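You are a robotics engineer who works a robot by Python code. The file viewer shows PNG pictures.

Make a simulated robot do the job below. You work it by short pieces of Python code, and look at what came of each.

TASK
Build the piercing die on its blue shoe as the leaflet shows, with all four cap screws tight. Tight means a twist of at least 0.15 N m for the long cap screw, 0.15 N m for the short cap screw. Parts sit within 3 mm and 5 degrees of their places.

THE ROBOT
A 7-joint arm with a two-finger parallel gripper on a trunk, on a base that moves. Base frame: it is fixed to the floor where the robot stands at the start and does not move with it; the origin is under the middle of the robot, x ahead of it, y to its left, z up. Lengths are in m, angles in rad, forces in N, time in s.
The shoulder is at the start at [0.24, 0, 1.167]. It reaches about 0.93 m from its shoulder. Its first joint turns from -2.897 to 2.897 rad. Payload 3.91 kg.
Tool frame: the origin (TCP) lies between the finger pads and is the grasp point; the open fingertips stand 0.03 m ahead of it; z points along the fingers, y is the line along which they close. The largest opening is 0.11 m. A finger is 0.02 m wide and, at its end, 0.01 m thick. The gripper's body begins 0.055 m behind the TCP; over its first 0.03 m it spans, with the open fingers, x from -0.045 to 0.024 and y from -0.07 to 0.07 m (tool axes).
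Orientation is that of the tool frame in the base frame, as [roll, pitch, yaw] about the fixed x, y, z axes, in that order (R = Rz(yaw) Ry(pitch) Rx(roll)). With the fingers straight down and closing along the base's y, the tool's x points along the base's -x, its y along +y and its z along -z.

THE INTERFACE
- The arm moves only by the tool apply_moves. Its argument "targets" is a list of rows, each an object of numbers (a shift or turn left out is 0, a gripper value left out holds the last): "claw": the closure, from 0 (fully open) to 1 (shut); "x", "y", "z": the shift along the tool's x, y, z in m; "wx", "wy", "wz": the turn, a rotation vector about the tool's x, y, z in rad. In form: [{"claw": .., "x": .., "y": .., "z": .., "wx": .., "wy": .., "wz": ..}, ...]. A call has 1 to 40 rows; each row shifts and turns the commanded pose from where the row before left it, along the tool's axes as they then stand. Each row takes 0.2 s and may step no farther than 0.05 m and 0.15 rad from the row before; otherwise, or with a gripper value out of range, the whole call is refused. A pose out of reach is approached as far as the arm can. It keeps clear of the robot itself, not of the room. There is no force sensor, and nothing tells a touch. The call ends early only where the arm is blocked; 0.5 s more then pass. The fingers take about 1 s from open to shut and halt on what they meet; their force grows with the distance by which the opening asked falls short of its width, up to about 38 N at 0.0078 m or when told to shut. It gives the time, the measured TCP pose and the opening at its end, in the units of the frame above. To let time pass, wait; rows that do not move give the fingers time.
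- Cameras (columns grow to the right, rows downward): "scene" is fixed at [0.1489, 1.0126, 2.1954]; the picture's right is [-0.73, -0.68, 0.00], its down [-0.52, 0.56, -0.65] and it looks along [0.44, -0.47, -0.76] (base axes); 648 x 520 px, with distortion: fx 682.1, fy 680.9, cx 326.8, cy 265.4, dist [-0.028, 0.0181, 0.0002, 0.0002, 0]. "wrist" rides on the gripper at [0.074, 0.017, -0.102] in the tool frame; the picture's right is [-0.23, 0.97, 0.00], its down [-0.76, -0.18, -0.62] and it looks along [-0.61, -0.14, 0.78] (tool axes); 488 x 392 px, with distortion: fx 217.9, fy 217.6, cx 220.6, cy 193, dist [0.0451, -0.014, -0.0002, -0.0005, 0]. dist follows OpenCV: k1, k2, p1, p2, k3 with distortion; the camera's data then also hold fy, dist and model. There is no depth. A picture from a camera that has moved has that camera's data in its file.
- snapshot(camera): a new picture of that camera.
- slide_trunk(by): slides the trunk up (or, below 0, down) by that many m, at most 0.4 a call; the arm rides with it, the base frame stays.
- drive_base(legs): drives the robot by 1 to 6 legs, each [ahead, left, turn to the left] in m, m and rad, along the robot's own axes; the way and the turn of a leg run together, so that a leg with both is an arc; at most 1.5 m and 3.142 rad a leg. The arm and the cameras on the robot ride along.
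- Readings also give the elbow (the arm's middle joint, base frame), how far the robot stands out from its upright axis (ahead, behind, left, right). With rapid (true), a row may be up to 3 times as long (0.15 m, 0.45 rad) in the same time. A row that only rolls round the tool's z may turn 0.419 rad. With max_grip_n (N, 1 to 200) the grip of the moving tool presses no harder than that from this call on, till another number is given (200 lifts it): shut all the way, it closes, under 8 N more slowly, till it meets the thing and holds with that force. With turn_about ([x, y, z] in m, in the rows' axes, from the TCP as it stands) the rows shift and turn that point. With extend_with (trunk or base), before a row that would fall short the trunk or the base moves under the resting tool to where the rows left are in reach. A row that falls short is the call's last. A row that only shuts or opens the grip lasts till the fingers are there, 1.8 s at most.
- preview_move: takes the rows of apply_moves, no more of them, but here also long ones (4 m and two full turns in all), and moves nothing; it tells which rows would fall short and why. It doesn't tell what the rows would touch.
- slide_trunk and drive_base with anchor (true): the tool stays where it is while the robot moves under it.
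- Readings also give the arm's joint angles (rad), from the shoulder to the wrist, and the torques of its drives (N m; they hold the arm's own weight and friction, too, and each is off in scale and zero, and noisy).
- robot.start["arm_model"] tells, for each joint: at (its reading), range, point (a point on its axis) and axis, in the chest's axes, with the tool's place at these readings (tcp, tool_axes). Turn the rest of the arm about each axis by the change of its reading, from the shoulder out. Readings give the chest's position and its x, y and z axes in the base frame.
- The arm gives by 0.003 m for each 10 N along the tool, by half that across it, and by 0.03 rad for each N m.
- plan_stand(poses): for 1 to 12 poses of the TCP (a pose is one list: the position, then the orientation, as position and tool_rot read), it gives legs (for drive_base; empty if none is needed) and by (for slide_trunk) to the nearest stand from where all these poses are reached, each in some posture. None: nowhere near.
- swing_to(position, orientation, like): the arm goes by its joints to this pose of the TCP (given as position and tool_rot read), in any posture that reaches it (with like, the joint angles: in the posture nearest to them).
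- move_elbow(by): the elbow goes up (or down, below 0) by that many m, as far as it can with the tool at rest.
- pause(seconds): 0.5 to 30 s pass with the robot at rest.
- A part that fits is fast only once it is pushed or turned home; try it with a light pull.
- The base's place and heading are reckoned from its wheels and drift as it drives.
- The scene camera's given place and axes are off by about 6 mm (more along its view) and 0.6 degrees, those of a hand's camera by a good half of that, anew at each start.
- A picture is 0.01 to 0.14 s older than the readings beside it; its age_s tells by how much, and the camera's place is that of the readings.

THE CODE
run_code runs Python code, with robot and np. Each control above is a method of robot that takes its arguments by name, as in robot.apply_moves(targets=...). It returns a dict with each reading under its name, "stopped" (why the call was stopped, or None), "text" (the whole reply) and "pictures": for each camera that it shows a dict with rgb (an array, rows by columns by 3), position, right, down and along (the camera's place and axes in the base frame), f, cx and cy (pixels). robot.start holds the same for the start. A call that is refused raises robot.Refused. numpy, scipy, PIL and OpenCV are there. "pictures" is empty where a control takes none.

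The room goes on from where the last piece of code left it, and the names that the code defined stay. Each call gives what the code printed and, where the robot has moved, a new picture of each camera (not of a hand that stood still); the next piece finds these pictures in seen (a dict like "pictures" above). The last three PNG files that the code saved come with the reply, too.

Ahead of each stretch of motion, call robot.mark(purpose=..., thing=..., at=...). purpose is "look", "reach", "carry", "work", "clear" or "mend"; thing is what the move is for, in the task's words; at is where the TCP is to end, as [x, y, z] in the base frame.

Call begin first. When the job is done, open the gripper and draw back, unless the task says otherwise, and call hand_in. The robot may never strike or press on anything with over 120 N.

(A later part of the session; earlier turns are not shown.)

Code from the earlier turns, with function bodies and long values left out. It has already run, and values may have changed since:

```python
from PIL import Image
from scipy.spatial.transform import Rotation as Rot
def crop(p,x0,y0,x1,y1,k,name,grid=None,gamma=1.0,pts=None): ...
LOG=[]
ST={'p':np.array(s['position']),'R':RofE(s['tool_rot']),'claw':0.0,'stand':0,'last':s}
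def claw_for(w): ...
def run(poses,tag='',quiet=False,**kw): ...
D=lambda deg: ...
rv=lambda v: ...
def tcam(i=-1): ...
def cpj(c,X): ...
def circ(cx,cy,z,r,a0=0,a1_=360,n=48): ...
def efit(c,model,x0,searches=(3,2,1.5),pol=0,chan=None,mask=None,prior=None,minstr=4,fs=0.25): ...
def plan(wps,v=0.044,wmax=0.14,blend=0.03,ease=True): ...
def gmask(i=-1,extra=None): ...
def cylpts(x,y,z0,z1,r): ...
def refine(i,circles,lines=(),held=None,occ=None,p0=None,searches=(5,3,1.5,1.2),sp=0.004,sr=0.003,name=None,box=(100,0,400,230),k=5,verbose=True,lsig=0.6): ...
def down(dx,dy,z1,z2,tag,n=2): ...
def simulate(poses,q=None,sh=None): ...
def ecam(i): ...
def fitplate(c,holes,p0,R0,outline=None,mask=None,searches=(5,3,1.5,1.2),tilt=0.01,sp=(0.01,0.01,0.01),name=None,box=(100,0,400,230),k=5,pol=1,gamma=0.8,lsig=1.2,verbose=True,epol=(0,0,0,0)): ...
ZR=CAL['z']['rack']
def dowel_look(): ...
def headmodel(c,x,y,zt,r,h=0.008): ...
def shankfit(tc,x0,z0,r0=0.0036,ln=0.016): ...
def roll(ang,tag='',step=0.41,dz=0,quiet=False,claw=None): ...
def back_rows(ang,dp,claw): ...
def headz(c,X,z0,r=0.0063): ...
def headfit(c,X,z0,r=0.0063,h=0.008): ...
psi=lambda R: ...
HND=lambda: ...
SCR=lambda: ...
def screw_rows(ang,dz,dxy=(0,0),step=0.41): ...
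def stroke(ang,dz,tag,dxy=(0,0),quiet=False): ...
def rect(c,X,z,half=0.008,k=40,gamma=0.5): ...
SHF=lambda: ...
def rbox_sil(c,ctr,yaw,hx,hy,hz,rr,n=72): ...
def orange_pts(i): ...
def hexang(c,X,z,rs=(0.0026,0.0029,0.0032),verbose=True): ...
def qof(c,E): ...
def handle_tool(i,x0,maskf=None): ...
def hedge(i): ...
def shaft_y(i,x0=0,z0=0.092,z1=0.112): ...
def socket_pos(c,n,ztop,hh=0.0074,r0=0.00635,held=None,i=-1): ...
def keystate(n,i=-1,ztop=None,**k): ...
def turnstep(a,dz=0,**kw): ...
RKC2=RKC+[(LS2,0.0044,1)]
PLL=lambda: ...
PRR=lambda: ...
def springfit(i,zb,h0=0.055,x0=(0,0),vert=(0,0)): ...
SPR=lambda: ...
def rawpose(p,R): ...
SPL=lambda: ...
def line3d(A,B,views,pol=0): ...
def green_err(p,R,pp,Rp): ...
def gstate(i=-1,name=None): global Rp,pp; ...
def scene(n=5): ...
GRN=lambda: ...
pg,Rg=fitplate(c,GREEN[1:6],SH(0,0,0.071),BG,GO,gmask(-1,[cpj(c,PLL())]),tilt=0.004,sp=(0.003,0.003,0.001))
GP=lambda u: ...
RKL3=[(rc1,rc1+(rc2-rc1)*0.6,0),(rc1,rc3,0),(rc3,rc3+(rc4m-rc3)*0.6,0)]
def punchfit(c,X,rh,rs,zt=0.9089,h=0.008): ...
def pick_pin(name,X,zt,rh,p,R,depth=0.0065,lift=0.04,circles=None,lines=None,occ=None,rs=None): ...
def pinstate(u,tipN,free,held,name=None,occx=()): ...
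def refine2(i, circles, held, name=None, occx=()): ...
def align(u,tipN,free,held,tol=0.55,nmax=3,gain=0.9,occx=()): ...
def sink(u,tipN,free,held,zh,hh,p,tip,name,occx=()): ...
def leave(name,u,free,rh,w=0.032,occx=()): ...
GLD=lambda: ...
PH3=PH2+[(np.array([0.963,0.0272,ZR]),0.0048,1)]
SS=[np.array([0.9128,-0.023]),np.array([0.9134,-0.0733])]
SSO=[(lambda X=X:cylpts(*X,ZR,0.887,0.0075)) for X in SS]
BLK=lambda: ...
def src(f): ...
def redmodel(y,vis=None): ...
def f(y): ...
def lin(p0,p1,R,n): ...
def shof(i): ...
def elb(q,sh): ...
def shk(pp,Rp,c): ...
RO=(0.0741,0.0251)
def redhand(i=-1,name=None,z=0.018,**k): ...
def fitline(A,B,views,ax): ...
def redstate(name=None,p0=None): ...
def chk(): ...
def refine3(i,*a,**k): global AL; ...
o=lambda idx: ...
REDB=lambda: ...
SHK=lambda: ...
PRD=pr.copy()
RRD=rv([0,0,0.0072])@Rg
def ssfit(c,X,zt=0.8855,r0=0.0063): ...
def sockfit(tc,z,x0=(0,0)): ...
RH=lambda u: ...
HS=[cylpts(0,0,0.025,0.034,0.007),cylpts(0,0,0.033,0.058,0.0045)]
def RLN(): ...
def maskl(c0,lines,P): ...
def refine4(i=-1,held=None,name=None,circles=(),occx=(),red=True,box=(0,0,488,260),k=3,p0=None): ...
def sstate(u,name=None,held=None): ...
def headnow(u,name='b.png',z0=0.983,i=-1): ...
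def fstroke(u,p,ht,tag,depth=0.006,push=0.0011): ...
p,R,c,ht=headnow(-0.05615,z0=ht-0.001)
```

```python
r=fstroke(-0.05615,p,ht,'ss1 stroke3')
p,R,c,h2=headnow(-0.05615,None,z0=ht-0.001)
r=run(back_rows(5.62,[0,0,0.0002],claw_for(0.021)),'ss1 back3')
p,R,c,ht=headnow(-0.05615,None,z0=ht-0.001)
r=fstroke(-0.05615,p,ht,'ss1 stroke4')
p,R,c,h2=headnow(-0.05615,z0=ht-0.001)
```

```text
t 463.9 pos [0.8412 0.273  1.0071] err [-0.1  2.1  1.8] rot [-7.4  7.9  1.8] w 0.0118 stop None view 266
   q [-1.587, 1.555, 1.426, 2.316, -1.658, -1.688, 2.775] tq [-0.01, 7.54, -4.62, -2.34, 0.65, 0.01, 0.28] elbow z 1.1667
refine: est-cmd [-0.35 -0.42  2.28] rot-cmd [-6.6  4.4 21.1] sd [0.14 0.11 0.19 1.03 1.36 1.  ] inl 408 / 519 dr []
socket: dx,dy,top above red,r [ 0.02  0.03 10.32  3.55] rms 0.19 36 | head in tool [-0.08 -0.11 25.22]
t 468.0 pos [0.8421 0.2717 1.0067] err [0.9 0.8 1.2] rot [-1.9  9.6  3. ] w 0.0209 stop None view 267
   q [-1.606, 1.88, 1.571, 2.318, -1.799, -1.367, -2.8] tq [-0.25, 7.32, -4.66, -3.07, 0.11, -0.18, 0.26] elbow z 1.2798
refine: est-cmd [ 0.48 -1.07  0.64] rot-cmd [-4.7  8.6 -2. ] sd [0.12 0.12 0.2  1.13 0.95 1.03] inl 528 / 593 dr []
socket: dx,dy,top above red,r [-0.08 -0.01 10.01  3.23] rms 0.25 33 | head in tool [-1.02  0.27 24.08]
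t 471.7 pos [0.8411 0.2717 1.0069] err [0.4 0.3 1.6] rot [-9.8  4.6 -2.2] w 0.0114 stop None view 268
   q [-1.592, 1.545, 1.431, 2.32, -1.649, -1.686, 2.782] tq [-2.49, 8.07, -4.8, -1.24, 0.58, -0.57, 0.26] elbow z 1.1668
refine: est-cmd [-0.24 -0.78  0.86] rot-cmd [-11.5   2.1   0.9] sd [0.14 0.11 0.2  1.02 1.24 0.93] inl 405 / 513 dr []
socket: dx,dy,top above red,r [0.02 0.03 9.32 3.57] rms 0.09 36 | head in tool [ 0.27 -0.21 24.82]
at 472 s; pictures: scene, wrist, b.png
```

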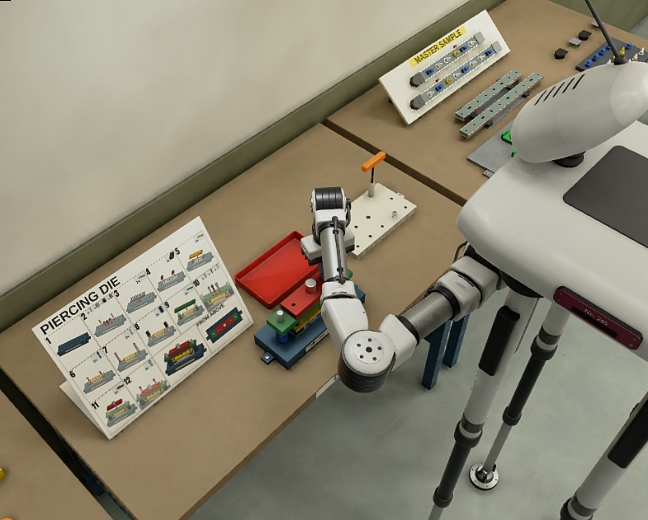

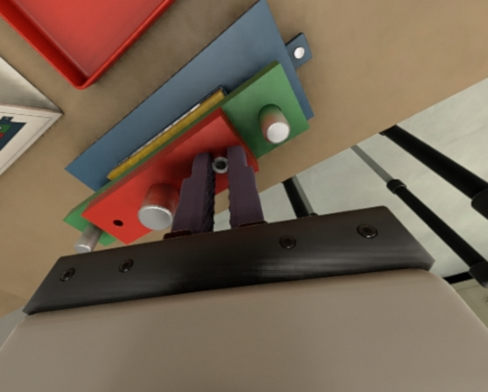

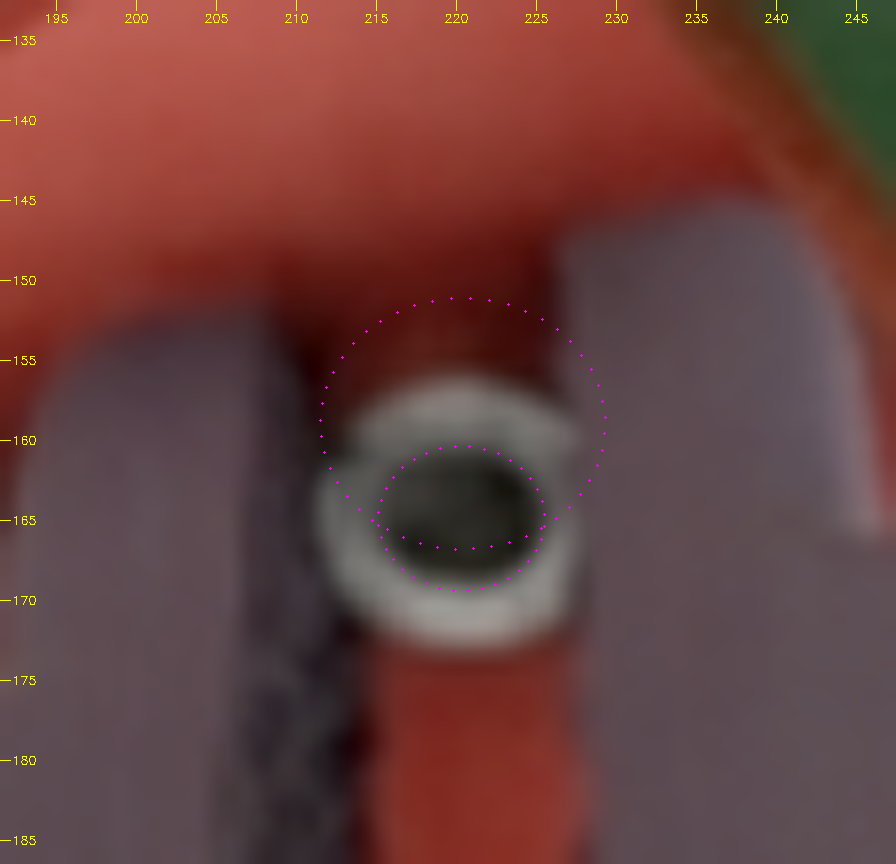

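```python
r=run(back_rows(4.9,[0,0,0.0002],claw_for(0.021)),'ss1 back4')
p,R,c,ht=headnow(-0.05615,None,z0=h2)
def fstroke(u,p,R,ht,tag,depth=0.006,push=0.0011,ang=5.62):
    d=np.r_[(GP(u)-(p+R@np.array([0,0,0.027])))[:2]*0.7,0];d[:2]=np.clip(d[:2],-0.0012,0.0012)
    dz=max(ht-depth+0.031,0.972+0.031+0.0028)-p[2];d[2]=dz if abs(dz)>0.0007 else 0
    p0,R0=ST['p']+d,ST['R'].copy();sv=ST['p'].copy();ST['p']=p0;rows=screw_rows(ang,push);ST['p']=sv
    return run([(p0,R0,1.0)]+rows,tag)
r=fstroke(-0.05615,p,R,ht,'ss1 stroke5',push=0.0008,ang=4.6)
p,R,c,h2=headnow(-0.05615,z0=ht-0.001)
```

```text
t 475.8 pos [0.8414 0.2724 1.0062] err [0.7 1.  0.7] rot [-3.1  6.1  4. ] w 0.0213 stop None view 269
   q [-1.613, 1.813, 1.543, 2.318, -1.768, -1.428, -2.089] tq [-0.98, 7.59, -4.78, -1.9, 0.22, -0.1, 0.27] elbow z 1.2558
refine: est-cmd [0.06 0.16 0.75] rot-cmd [-6.2 12.1  1.9] sd [0.11 0.11 0.18 1.29 0.83 1.13] inl 464 / 546 dr []
socket: dx,dy,top above red,r [ 0.   -0.    8.69  3.18] rms 0.22 34 | head in tool [ 0.91 -0.45 25.53]
t 479.7 pos [0.8404 0.2715 1.006 ] err [-0.5  0.7  1.3] rot [-0.4  6.7 -2.2] w 0.0117 stop None view 270
   q [-1.587, 1.56, 1.438, 2.318, -1.653, -1.679, 2.477] tq [-0.84, 7.75, -5.1, -0.7, 0.25, -0.18, 0.32] elbow z 1.1718
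refine: est-cmd [ 0.16 -0.58  0.79] rot-cmd [-1.7  9.7  1.9] sd [0.13 0.16 0.19 1.25 1.42 0.84] inl 438 / 491 dr []
socket: dx,dy,top above red,r [-0.   -0.2   8.24  3.67] rms 0.09 33 | head in tool [-0.1  -0.33 25.23]
at 480 s; pictures: scene, wrist, b.png
```

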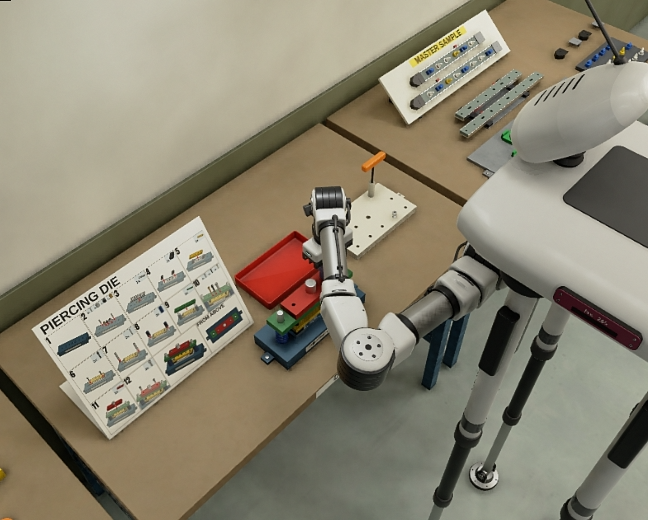

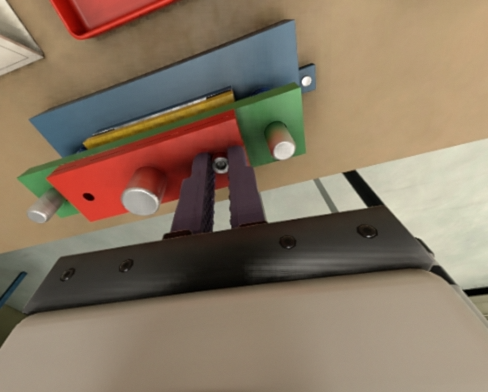

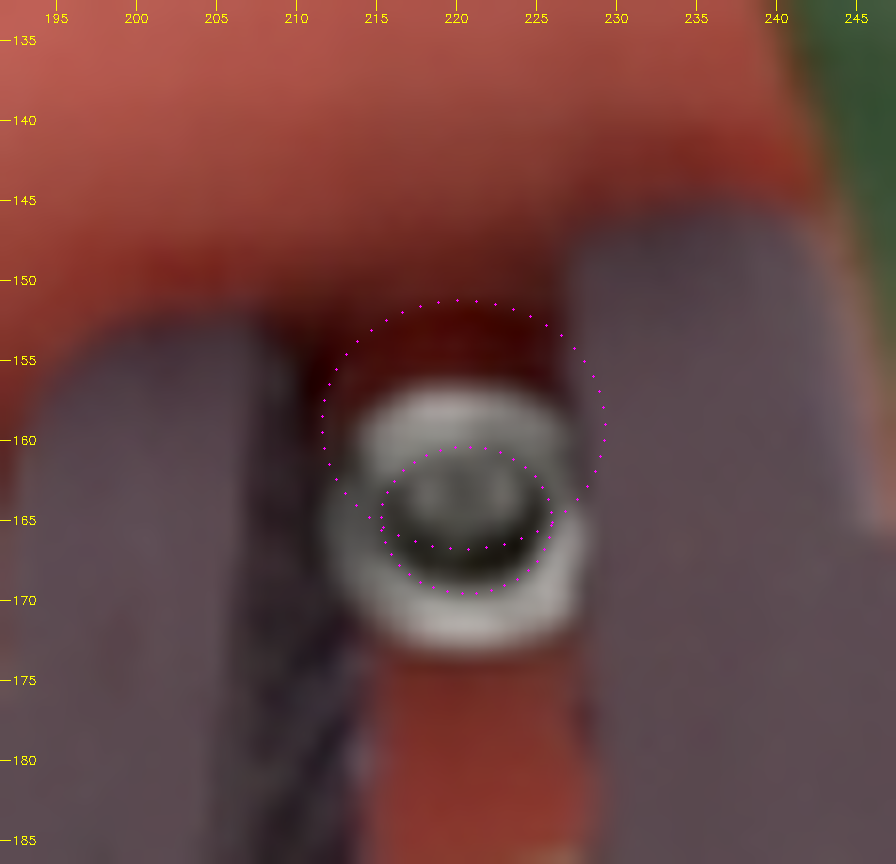

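```python
robot.mark(purpose="clear",thing="short cap screw",at=[0.841,0.271,1.035])
p0=ST['p'].copy()
r=run([(p0,ST['R'],claw_for(0.032)),(p0+[0,0,0.001],ST['R'],None),(p0+[0,0,0.008],ST['R'],None),(p0+[0,0,0.03],ST['R'],None)],'ss1 left')
p,R,c,hR=headnow(-0.05615,z0=0.9802)
print(hexang(c,GP(-0.05615),hR-0.0002));print(hexang(ecam(270),GP(-0.05615),h2-0.0002))
Image.fromarray(np.hstack([rect(c,GP(-0.05615),hR,gamma=0.8),rect(ecam(270),GP(-0.05615),h2,gamma=0.8)])).save('a.png')
pr,Rr=fitplate(c,[(-0.05615,0,0.0042)],PRD,RRD,RO,gmask(-1,[cpj(c,SHK()),cpj(c,PRR()),cpj(c,PLL())]),lsig=0.4,tilt=0.002,sp=(0.002,0.002,0.0005),searches=(2.5,1.5,1.2))
print((pr-pg)*1e3,Rot.from_matrix(Rr@Rg.T).as_rotvec()*1e3)
```

```text
t 481.5 pos [0.8412 0.2716 1.036 ] err [0.3 0.8 1.3] rot [-0.4  6.7 -2.2] w 0.032 stop None view 271
   q [-1.576, 1.588, 1.361, 2.304, -1.724, -1.717, 2.471] tq [-0.36, 7.98, -4.57, -1.66, 0.17, -0.13, 0.27] elbow z 1.1814
refine: est-cmd [ 0.23 -1.36  0.27] rot-cmd [-4.4  6.8  1.5] sd [0.18 0.18 0.21 1.24 1.48 1.12] inl 388 / 544 dr []
socket: dx,dy,top above red,r [-0.   -0.24  8.38  3.42] rms 0.17 36 | head in tool [-0.31 -1.15 54.57]
[(np.float64(42.4), [np.float64(3.3), np.float64(2.2), np.float64(1.3)]), (np.float64(43.6), [np.float64(4.2), np.float64(2.1), np.float64(1.5)]), (np.float64(44.4), [np.float64(3.7), np.float64(1.5), np.float64(1.4)])]
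[(np.float64(54.8), [np.float64(1.0), np.float64(1.6), np.float64(1.0)]), (np.float64(55.0), [np.float64(1.8), np.float64(0.7), np.float64(1.2)]), (np.float64(18.7), [np.float64(2.9), np.float64(0.7), np.float64(1.7)])]
plate p [0.8398 0.3272 0.9725] drot(mrad) [ 0.6 -0.1  3.4] sd [0.19 0.28 0.39 2.08 1.94 1.27] inl 102 / 103 dia [8.25] outline [ 0.21 -0.23]
[-0.3702  0.4151 18.1015] [-0.1167 -0.5781 10.5984]
at 482 s; pictures: scene, wrist, b.png, a.png
```

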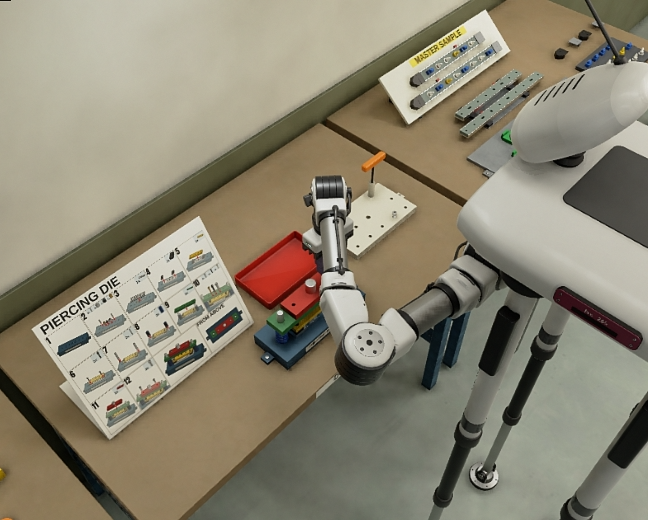

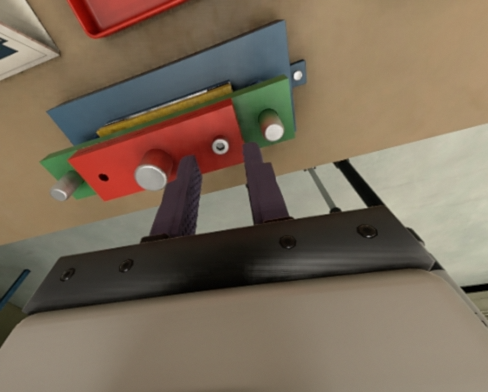

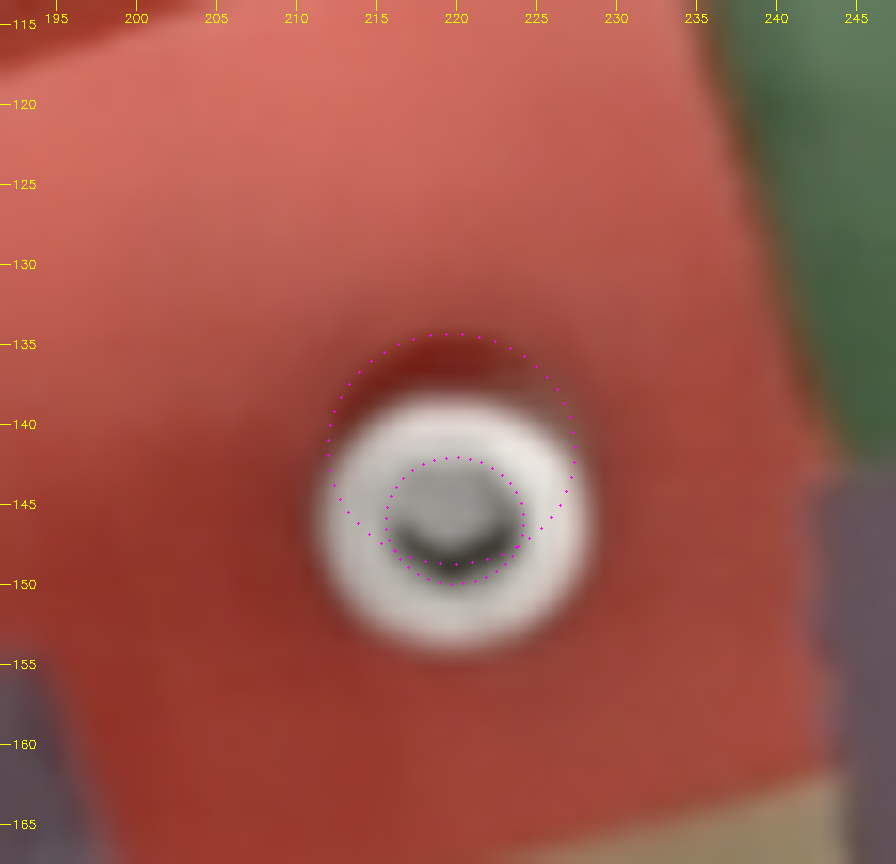

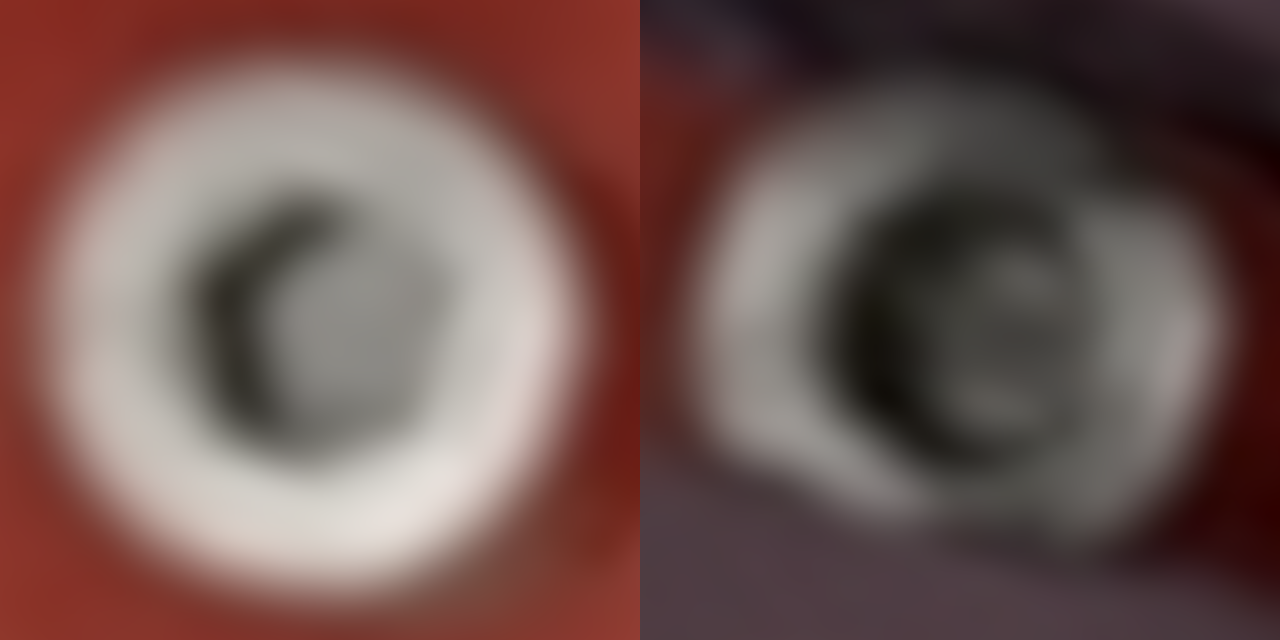

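```python
robot.mark(purpose="reach",thing="short cap screw",at=[0.913,-0.073,0.911])
Rt=rv([0.005,-0.007,0]);print(psi(ST['R']))
ps=plan([(np.array([0.862,0.18,1.04]),Rt@D(35),None),(np.array([0.885,0.06,1.02]),Rt@D(95),None),(np.array([0.908,-0.045,0.975]),Rt@D(150),None),(np.array([0.9145,-0.0718,0.944]),Rt@D(165),None)],wmax=0.145)
simulate(ps);print(len(ps))
r=run(ps,'ss2 hover')
RKC5=RKC2+PH3+[(np.array([0.9129,-0.0233,ZR]),0.0044,1)]
p,R,c=refine(-1,RKC5,RKL3,occ=[HND,SHF,SSO[1]],p0=LOG[-1]['p']+[-0.0016,-0.002,0],name='a.png',box=(0,0,488,260),k=3)
xx,inf=ssfit(c,SS[1],0.8857);xs,inf=sockfit(tcam(),p[2]-0.8857,(R.T@(np.r_[SS[1],0.8857]-p))[:2]);print(xs,p+R@np.r_[xs[:2],p[2]-0.8857],inf['n'])
```

```text
356.1854135409329
sim q [-0.53  1.78  1.76  2.04 -1.67 -1.32 -1.22] elbow [0.846 0.272 1.237] min clear [0.268 0.243 0.278 0.264 0.198 0.196] err 0.0
22
t 486.4 pos [ 0.9154 -0.0714  0.9438] err [ 0.9  0.4 -0.2] rot [ 1.2  8.4 -0.5] w 0.032 stop None view 272
   q [-0.52, 1.813, 1.777, 2.039, -1.702, -1.288, -1.21] tq [-0.89, 9.11, -5.27, -1.55, 0.21, -0.12, 0.27] elbow z 1.2475
refine: est-cmd [-1.14 -1.8   1.09] rot-cmd [ 5.1 10.9 -0.3] sd [0.1  0.09 0.15 0.91 0.88 0.47] inl 382 / 432 dr [ 0.1   0.07  0.3  -0.61 -0.34 -0.31 -0.15  0.1   0.05]
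screw [ 0.9128 -0.0734  0.888   0.0063] rms 0.17 32 44
[-0.     -0.0006  0.0032] [ 0.913  -0.0736  0.8857] 36
at 486 s; pictures: scene, wrist, a.png
```

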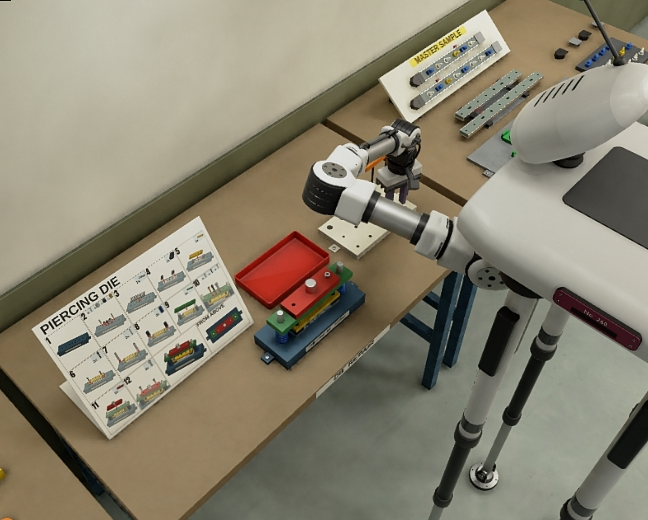

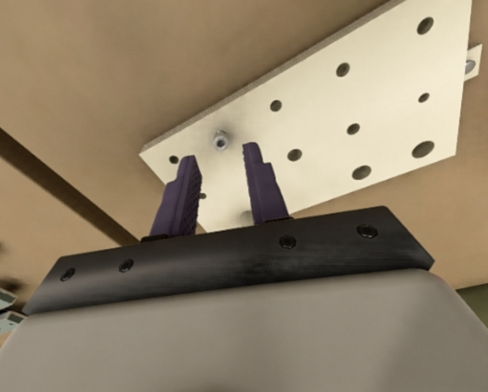

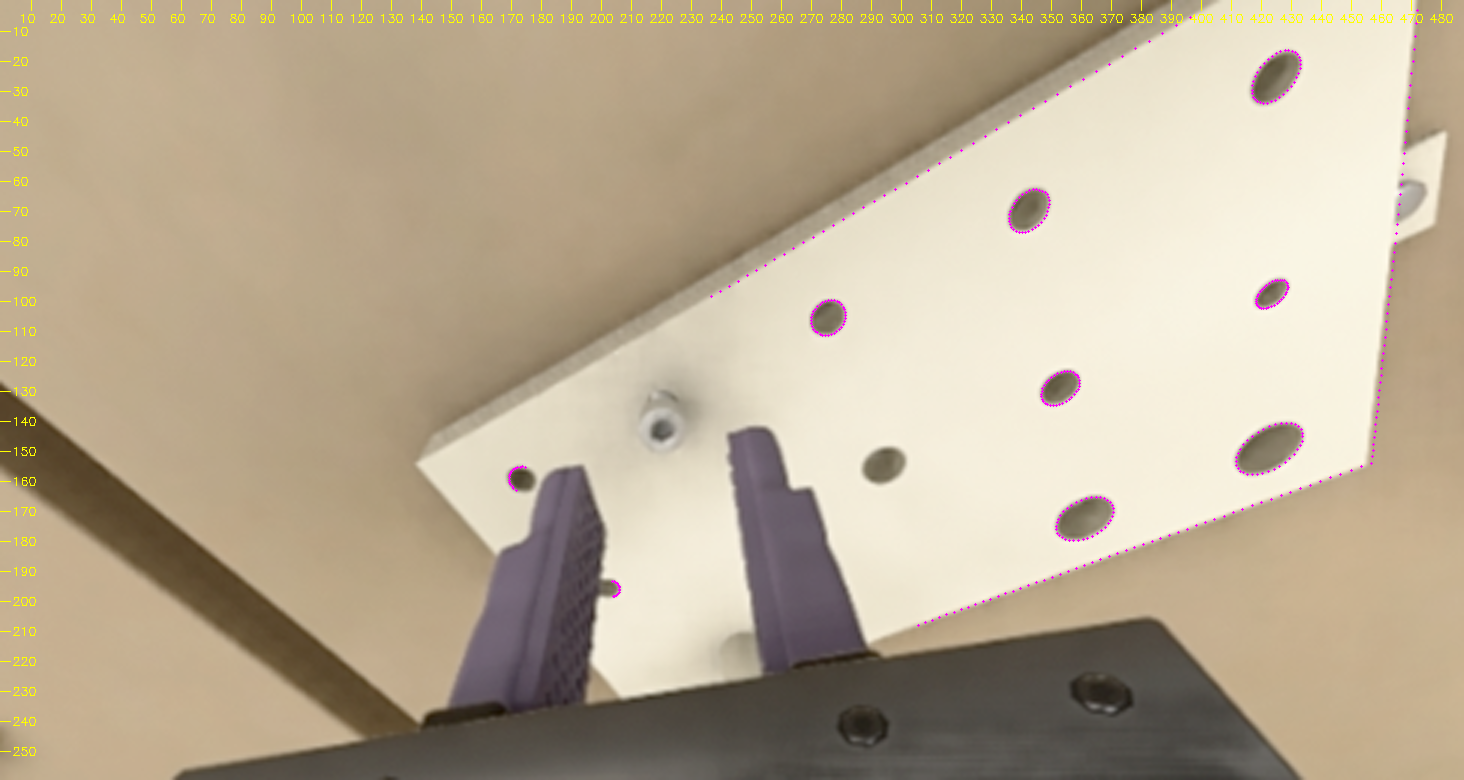

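```python
X=np.array([0.9132,-0.0735]);zt=0.8857
d=np.r_[(X-(p+R@np.array([0,-0.0002,0.028]))[:2]),-(p[2]-(zt-0.0058+0.031))];print(d)
Rn=rv([-0.006,-0.002,0])@ST['R'];p0=ST['p'].copy()
r=run([(p0+d*[1,1,0.55],Rn,None),(p0+d*[1,1,0.85],Rn,None),(p0+d,Rn,None)],'ss2 grasp')
p,R,c=refine(-1,RKC5,RKL3,occ=[HND,SHF,SSO[1]],p0=LOG[-1]['p']+[-0.002,-0.002,0.0005])
tc=tcam();z=p[2]-zt
print('head in tool (pred)',R.T@(np.r_[X,zt]-p))
xx,inf=sockfit(tc,z);print('socket',xx,inf['rms'],inf['n'])
crop(tc,190,130,250,190,15,'a.png',10,gamma=1.3,pts=np.vstack([inf['uv'],cpj(tc,circ(0,0,z,0.0065)[0])]))
```

```text
[-0.      0.     -0.0342]
t 487.3 pos [ 0.9144 -0.0725  0.9117] err [-0.1 -0.7  1.9] rot [1.2 3.8 2.5] w 0.032 stop None view 273
   q [-0.508, 1.763, 1.834, 2.037, -1.623, -1.25, -1.232] tq [-0.93, 9.24, -5.11, -1.94, 0.1, -0.13, 0.29] elbow z 1.2253
refine: est-cmd [-2.29 -2.16  2.38] rot-cmd [ 2.6  6.2 -1.9] sd [0.08 0.06 0.13 0.72 0.71 0.43] inl 332 / 336 dr [ 0.13  0.09  0.   -0.5  -0.28 -0.25 -0.12  0.12  0.08]
head in tool (pred) [-0.0008  0.0006  0.0265]
socket [-0.0006  0.0007  0.0032] 0.18232622626133108 36
at 487 s; pictures: scene, wrist, a.png
```

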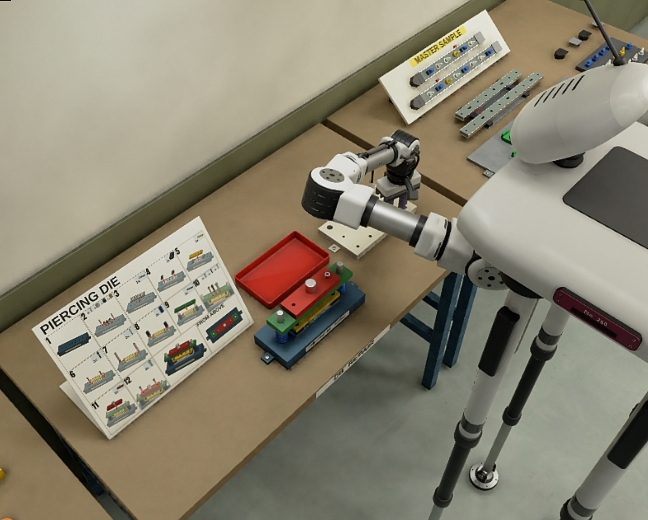

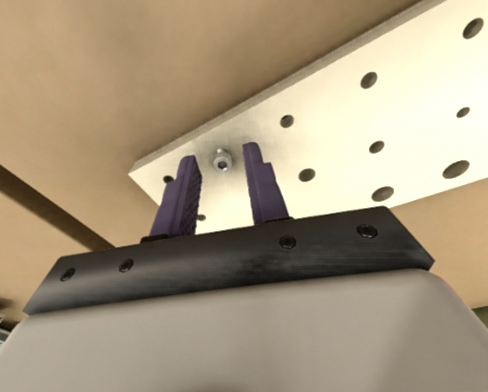

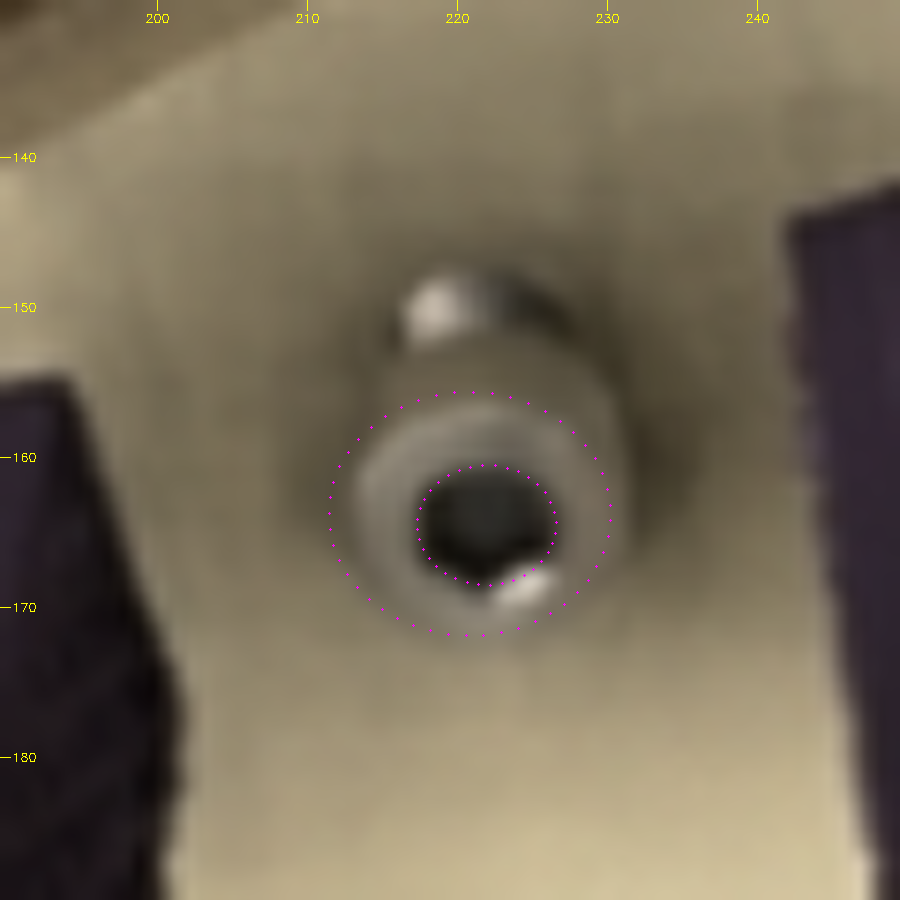

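```python
pp_=ST['p']+ST['R']@np.array([-0.0005,0.0008,0.0012])
r=run([(pp_,ST['R'],1.0),(pp_,ST['R'],None)],'ss2 closed')
assert 0.010<r['gripper_width']<0.0135
p,R,c=refine(-1,RKC5,RKL3,occ=[HND,SHF,SSO[1]],p0=LOG[-1]['p']+[-0.002,-0.002,0.0005]);tc=tcam();zh=p[2]-zt
xs,inf=sockfit(tc,zh);print('socket',xs,zh,inf['rms'],inf['n'])
robot.mark(purpose="carry",thing="short cap screw",at=[0.839,0.383,1.01])
Rt=rv([0.007,-0.006,0]);p0=ST['p'].copy()
ps=[(p0+[0,0,0.006],ST['R'],None),(p0+[0,0,0.022],ST['R'],None)]
sv=dict(ST);ST['p']=ps[-1][0].copy()
ps+=plan([(p0+[0,0.005,0.05],Rt@D(175),None),(np.array([0.895,0.14,1.04]),Rt@D(235),None),(np.array([0.885,0.34,1.055]),Rt@D(298),None),(np.array([0.8395,0.3835,1.048]),Rt@D(316),None),(np.array([0.8392,0.3835,1.035]),Rt@D(320),None)],blend=0.02,wmax=0.145)
ST['p']=sv['p'];simulate(ps);print(len(ps))
r=run(ps,'ss2 hover L')
HSR=lambda:cylpts(*GP(-0.05615)[:2],0.972,0.981,0.0075)
p,R,c=refine4(-1,HS,'a.png',occx=[HSR]);tc=tcam()
xx,inf=shankfit(tc,xs[0],zh+0.0325,0.0038,0.014);print(xx,inf['rms'],inf['n'])
crop(tc,200,125,245,175,18,'b.png',5,gamma=0.7,pts=np.vstack([inf['uv'],cpj(c,circ(*RH(0.05615),0.0043)[0])]))
```

```text
t 488.2 pos [ 0.9148 -0.0707  0.9104] err [-0.4  0.4  1.8] rot [1.2 3.8 2.5] w 0.0119 stop None view 274
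   q [-0.506, 1.759, 1.836, 2.032, -1.621, -1.25, -1.229] tq [-0.33, 9.65, -5.24, -1.42, 0.11, -0.17, 0.18] elbow z 1.2281
refine: est-cmd [-1.24 -2.53  2.04] rot-cmd [ 3.5  6.  -1.5] sd [0.08 0.06 0.13 0.78 0.75 0.41] inl 321 / 330 dr [ 0.14  0.11  0.25 -0.   -0.29 -0.24 -0.13  0.16  0.08]
socket [ 0.0011 -0.      0.0032] 0.024951202731919864 0.2066102275302146 31
sim q [-1.77  2.13  1.68  2.12 -2.01 -1.2  -2.68] elbow [0.498 0.431 1.355] min clear [0.264 0.239 0.231 0.211 0.136 0.174] err 0.0
22
t 493.1 pos [0.8395 0.3846 1.0345] err [ 0.3  1.1 -0.5] rot [-4.5  6.5  4.4] w 0.0115 stop None view 275
   q [-1.768, 1.885, 1.552, 2.115, -1.848, -1.428, -2.775] tq [0.65, 8.54, -5.08, -2.95, 0.19, -0.07, 0.21] elbow z 1.2844
refine: est-cmd [ 0.5  -1.06 -0.16] rot-cmd [-6.2  6.2  5.3] sd [0.15 0.5  0.4  2.32 1.2  1.33] inl 283 / 330 dr []
[-0.0004  0.0569  0.0041  0.0035] 0.12526767636468109 36
at 493 s; pictures: scene, wrist, a.png, b.png
```

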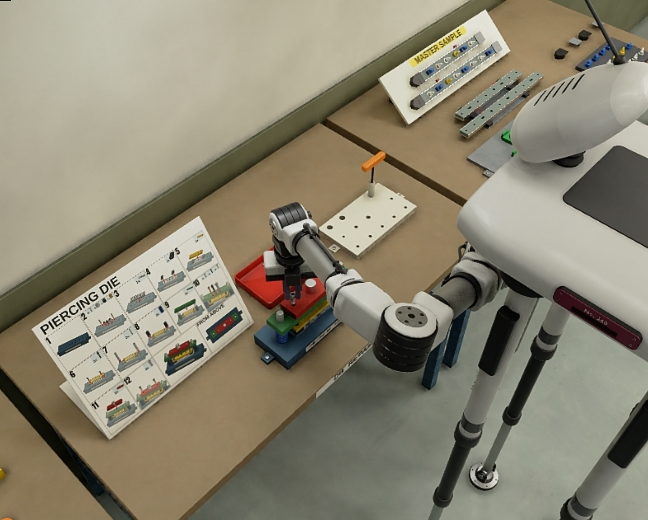

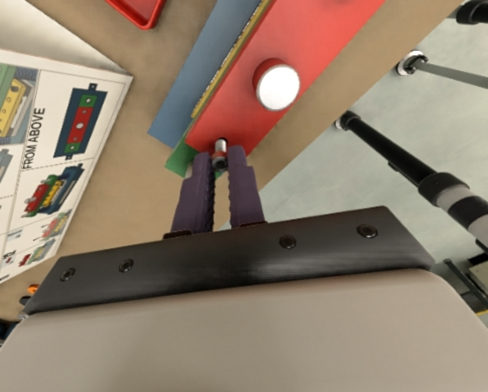

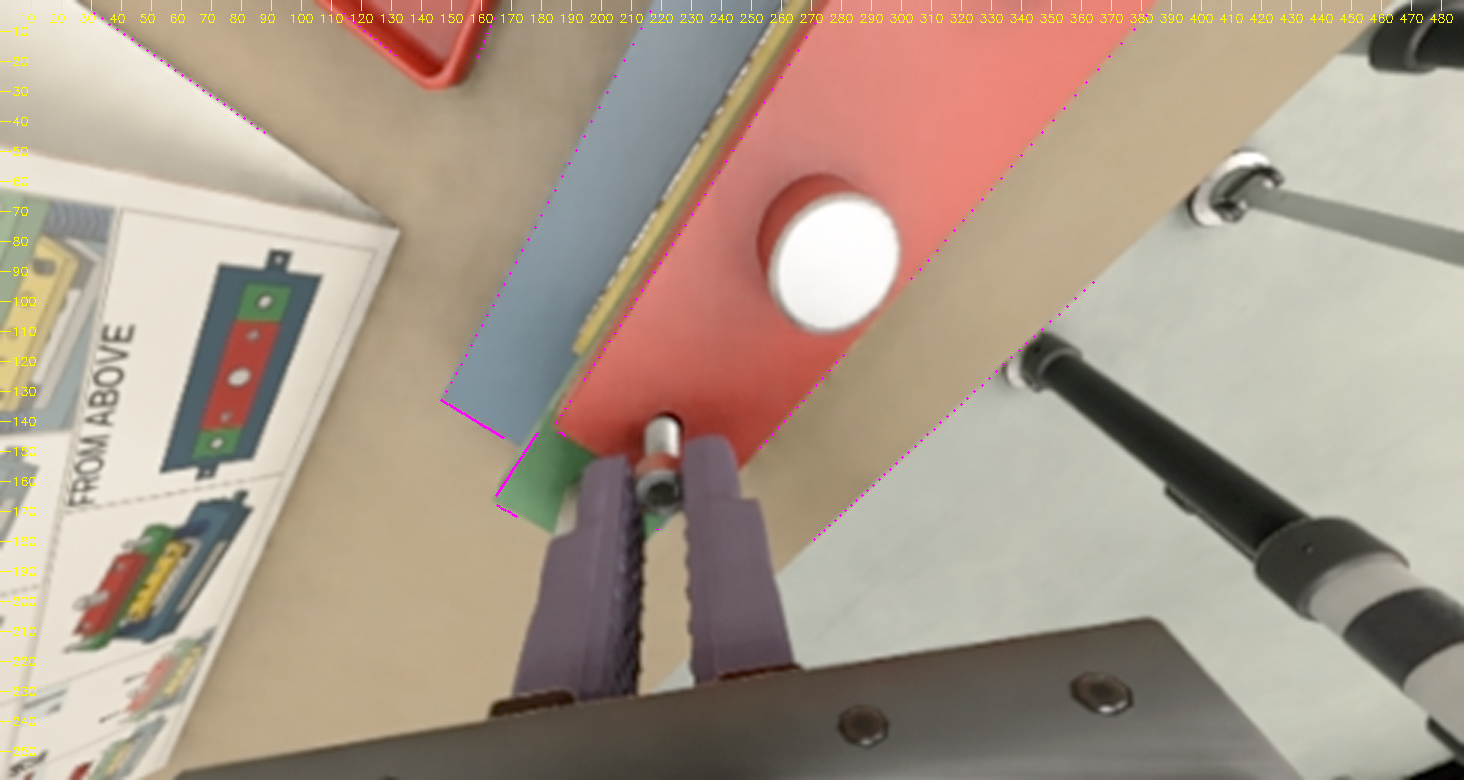

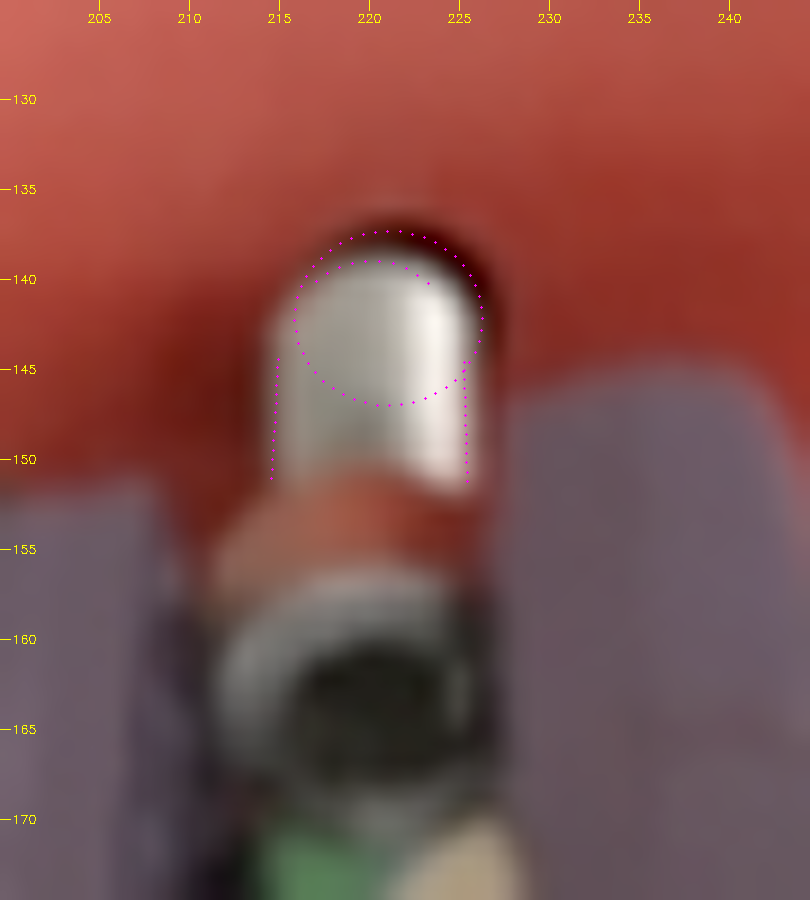

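```python
tipS=np.array([0.0009,-0.0004,0.0572])
Ht=R.T@(RH(0.05615)-p);print('pred hole in tool',Ht*1e3,'green hole',R.T@(GP(0.05615)-p)*1e3)
xh,inf=efit(tc,lambda y:circ(y[0],y[1],Ht[2],0.0043,-35,95,20),Ht[:2],searches=(1.8,1.2),pol=-1);print('hole in tool',xh*1e3,inf['rms'],inf['n'])
# same on the first screw's hover view, as a check of the method
p_,R_=LOG[259]['pe'],LOG[259]['Re'];H_=R_.T@(RH(-0.05615)-p_)
x_,inf_=efit(tcam(259),lambda y:circ(y[0],y[1],H_[2],0.0043,-70,60,20),H_[:2],searches=(1.8,1.2),pol=-1);print('check',(x_-H_[:2])*1e3)
crop(tc,205,128,238,155,28,'b.png',5,gamma=0.8,pts=inf['uv'])
```

```text
pred hole in tool [-1.1282 -0.1792 62.7765] green hole [-0.4285 -0.1455 80.4389]
hole in tool [-0.6503  0.4121] 0.16331298135657712 19
check [-0.3122 -0.3273]
at 493 s; pictures: b.png
```

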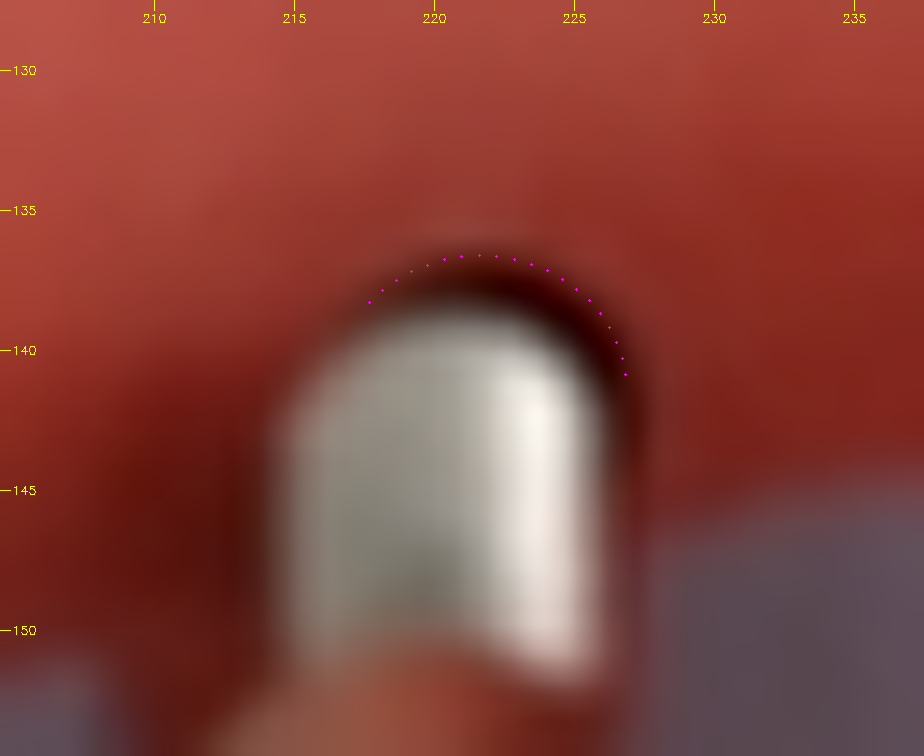

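```python
dt=np.array([-0.65,0.4,62.8])-tipS*1e3;d=R@dt;print(d);e0=(p-ST['p'])[2]
def sstate(u,name=None):
    p,R,c=refine4(-1,HS,name,occx=[HSR]);tip=p+R@tipS
    print('tip',tip,'red hole-tip',((RH(u)-tip)*1e3).round(2),'green hole-tip',((GP(u)-tip)*1e3).round(2),'tilt',(R[:2,2]*1e3).round(1));return p,R,c,tip
r=down(d[0]*0.8,d[1]*0.8,2.5,-d[2]+5,'ss2 in1',n=2)
p,R,c,tip=sstate(0.05615);print('rise',((p-ST['p'])[2]-e0)*1e3)
crop(c,195,125,250,180,16,'b.png',5,gamma=0.7,pts=cpj(c,circ(*RH(0.05615),0.0043)[0]))
```

```text
[-1.7049  0.3788 -5.5993]
t 494.1 pos [0.8381 0.3838 1.0238] err [ 0.2 -0.  -0.6] rot [-3.9  7.3  3.4] w 0.0115 stop None view 276
   q [-1.77, 1.871, 1.571, 2.128, -1.826, -1.415, -2.78] tq [-0.82, 8.59, -5.37, -2.91, 0.16, -0.09, 0.18] elbow z 1.2756
refine: est-cmd [ 0.52 -2.34  0.36] rot-cmd [-5.6  6.9  6. ] sd [0.14 0.47 0.38 2.27 1.17 1.34] inl 266 / 326 dr []
tip [0.8392 0.3813 0.9676] red hole-tip [-0.32  2.06  4.51] green hole-tip [  0.2    1.6  -13.15] tilt [-0.9  1.4]
rise 0.5135503549436038
at 494 s; pictures: scene, wrist, b.png
```

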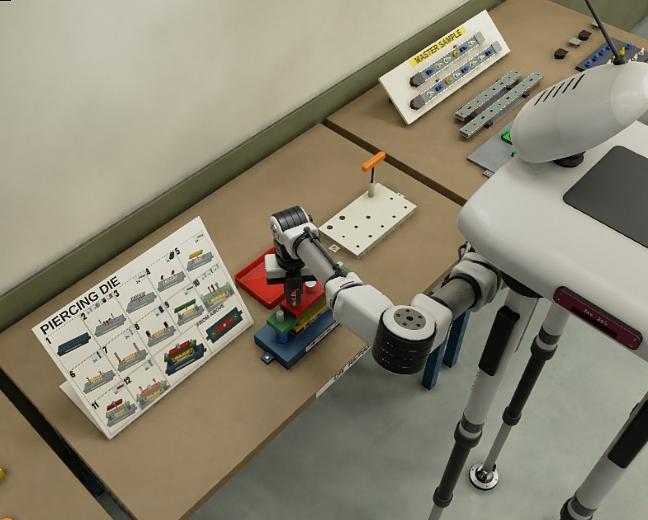

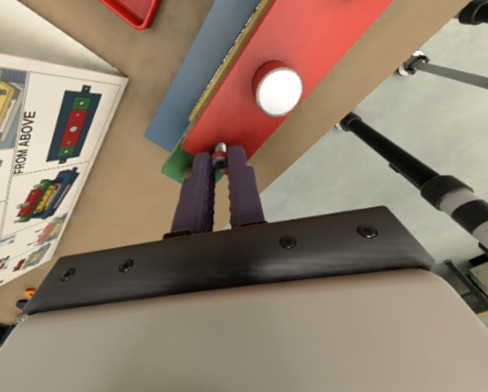

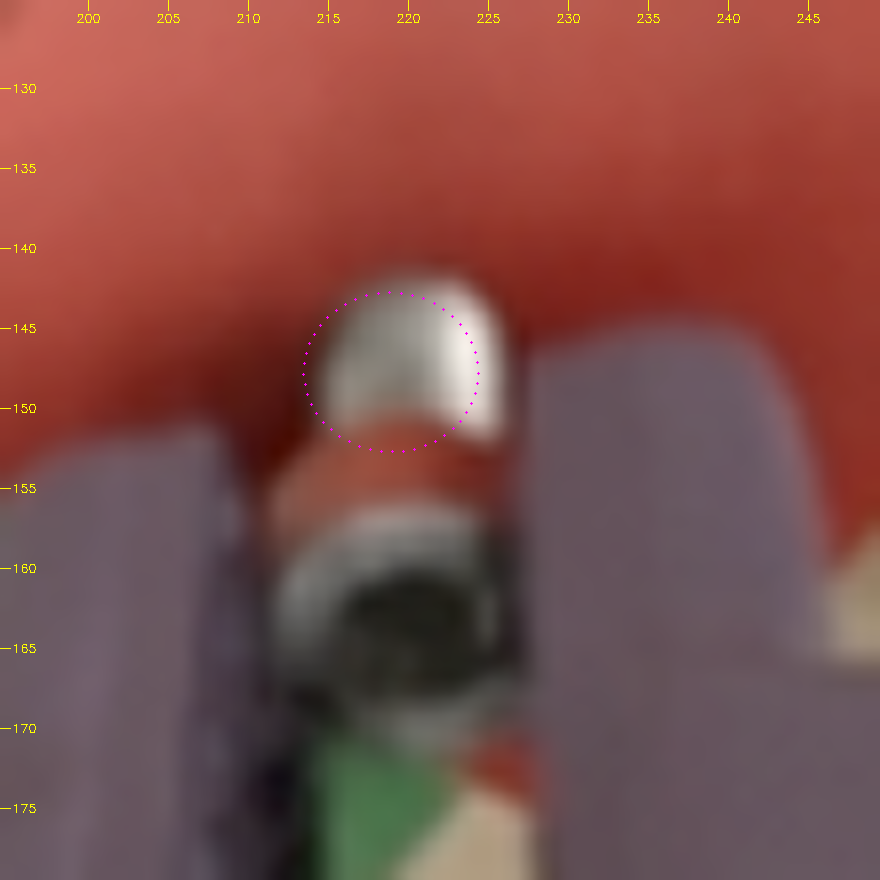

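```python
e0=(p-ST['p'])[2]
r=down(0.3,0.6,6,13.15+2.8,'ss2 in2',n=3)
p,R,c,tip=sstate(0.05615);print('rise',((p-ST['p'])[2]-e0)*1e3,'head top above red',(p[2]-zh-0.972)*1e3)
xx,inf=sockfit(tcam(),zh);print('socket',xx,zh,inf['rms'],inf['n'])
crop(c,195,125,250,180,16,'b.png',5,gamma=0.7,pts=cpj(c,circ(*RH(0.05615),0.0043)[0]))
```

```text
t 495.1 pos [0.8392 0.3841 1.0106] err [ 1.1 -0.3  2.1] rot [-4.5  6.5 -0.6] w 0.0115 stop None view 277
   q [-1.763, 1.854, 1.6, 2.128, -1.794, -1.401, -2.784] tq [0.54, 7.37, -3.59, -2.6, 0.36, -0.09, 0.15] elbow z 1.2699
refine: est-cmd [ 0.45 -1.75  2.69] rot-cmd [-6.1  7.   4.8] sd [0.12 0.4  0.35 2.06 1.12 1.32] inl 265 / 328 dr []
tip [0.8395 0.3824 0.9539] red hole-tip [-0.54  0.91 18.13] green hole-tip [-0.03  0.45  0.47] tilt [-1.1  1. ]
rise 2.3308649127697922 head top above red 14.185385112577942
socket [ 0.0009 -0.0001  0.0034] 0.024951202731919864 0.14633360927008704 25
at 495 s; pictures: scene, wrist, b.png
```

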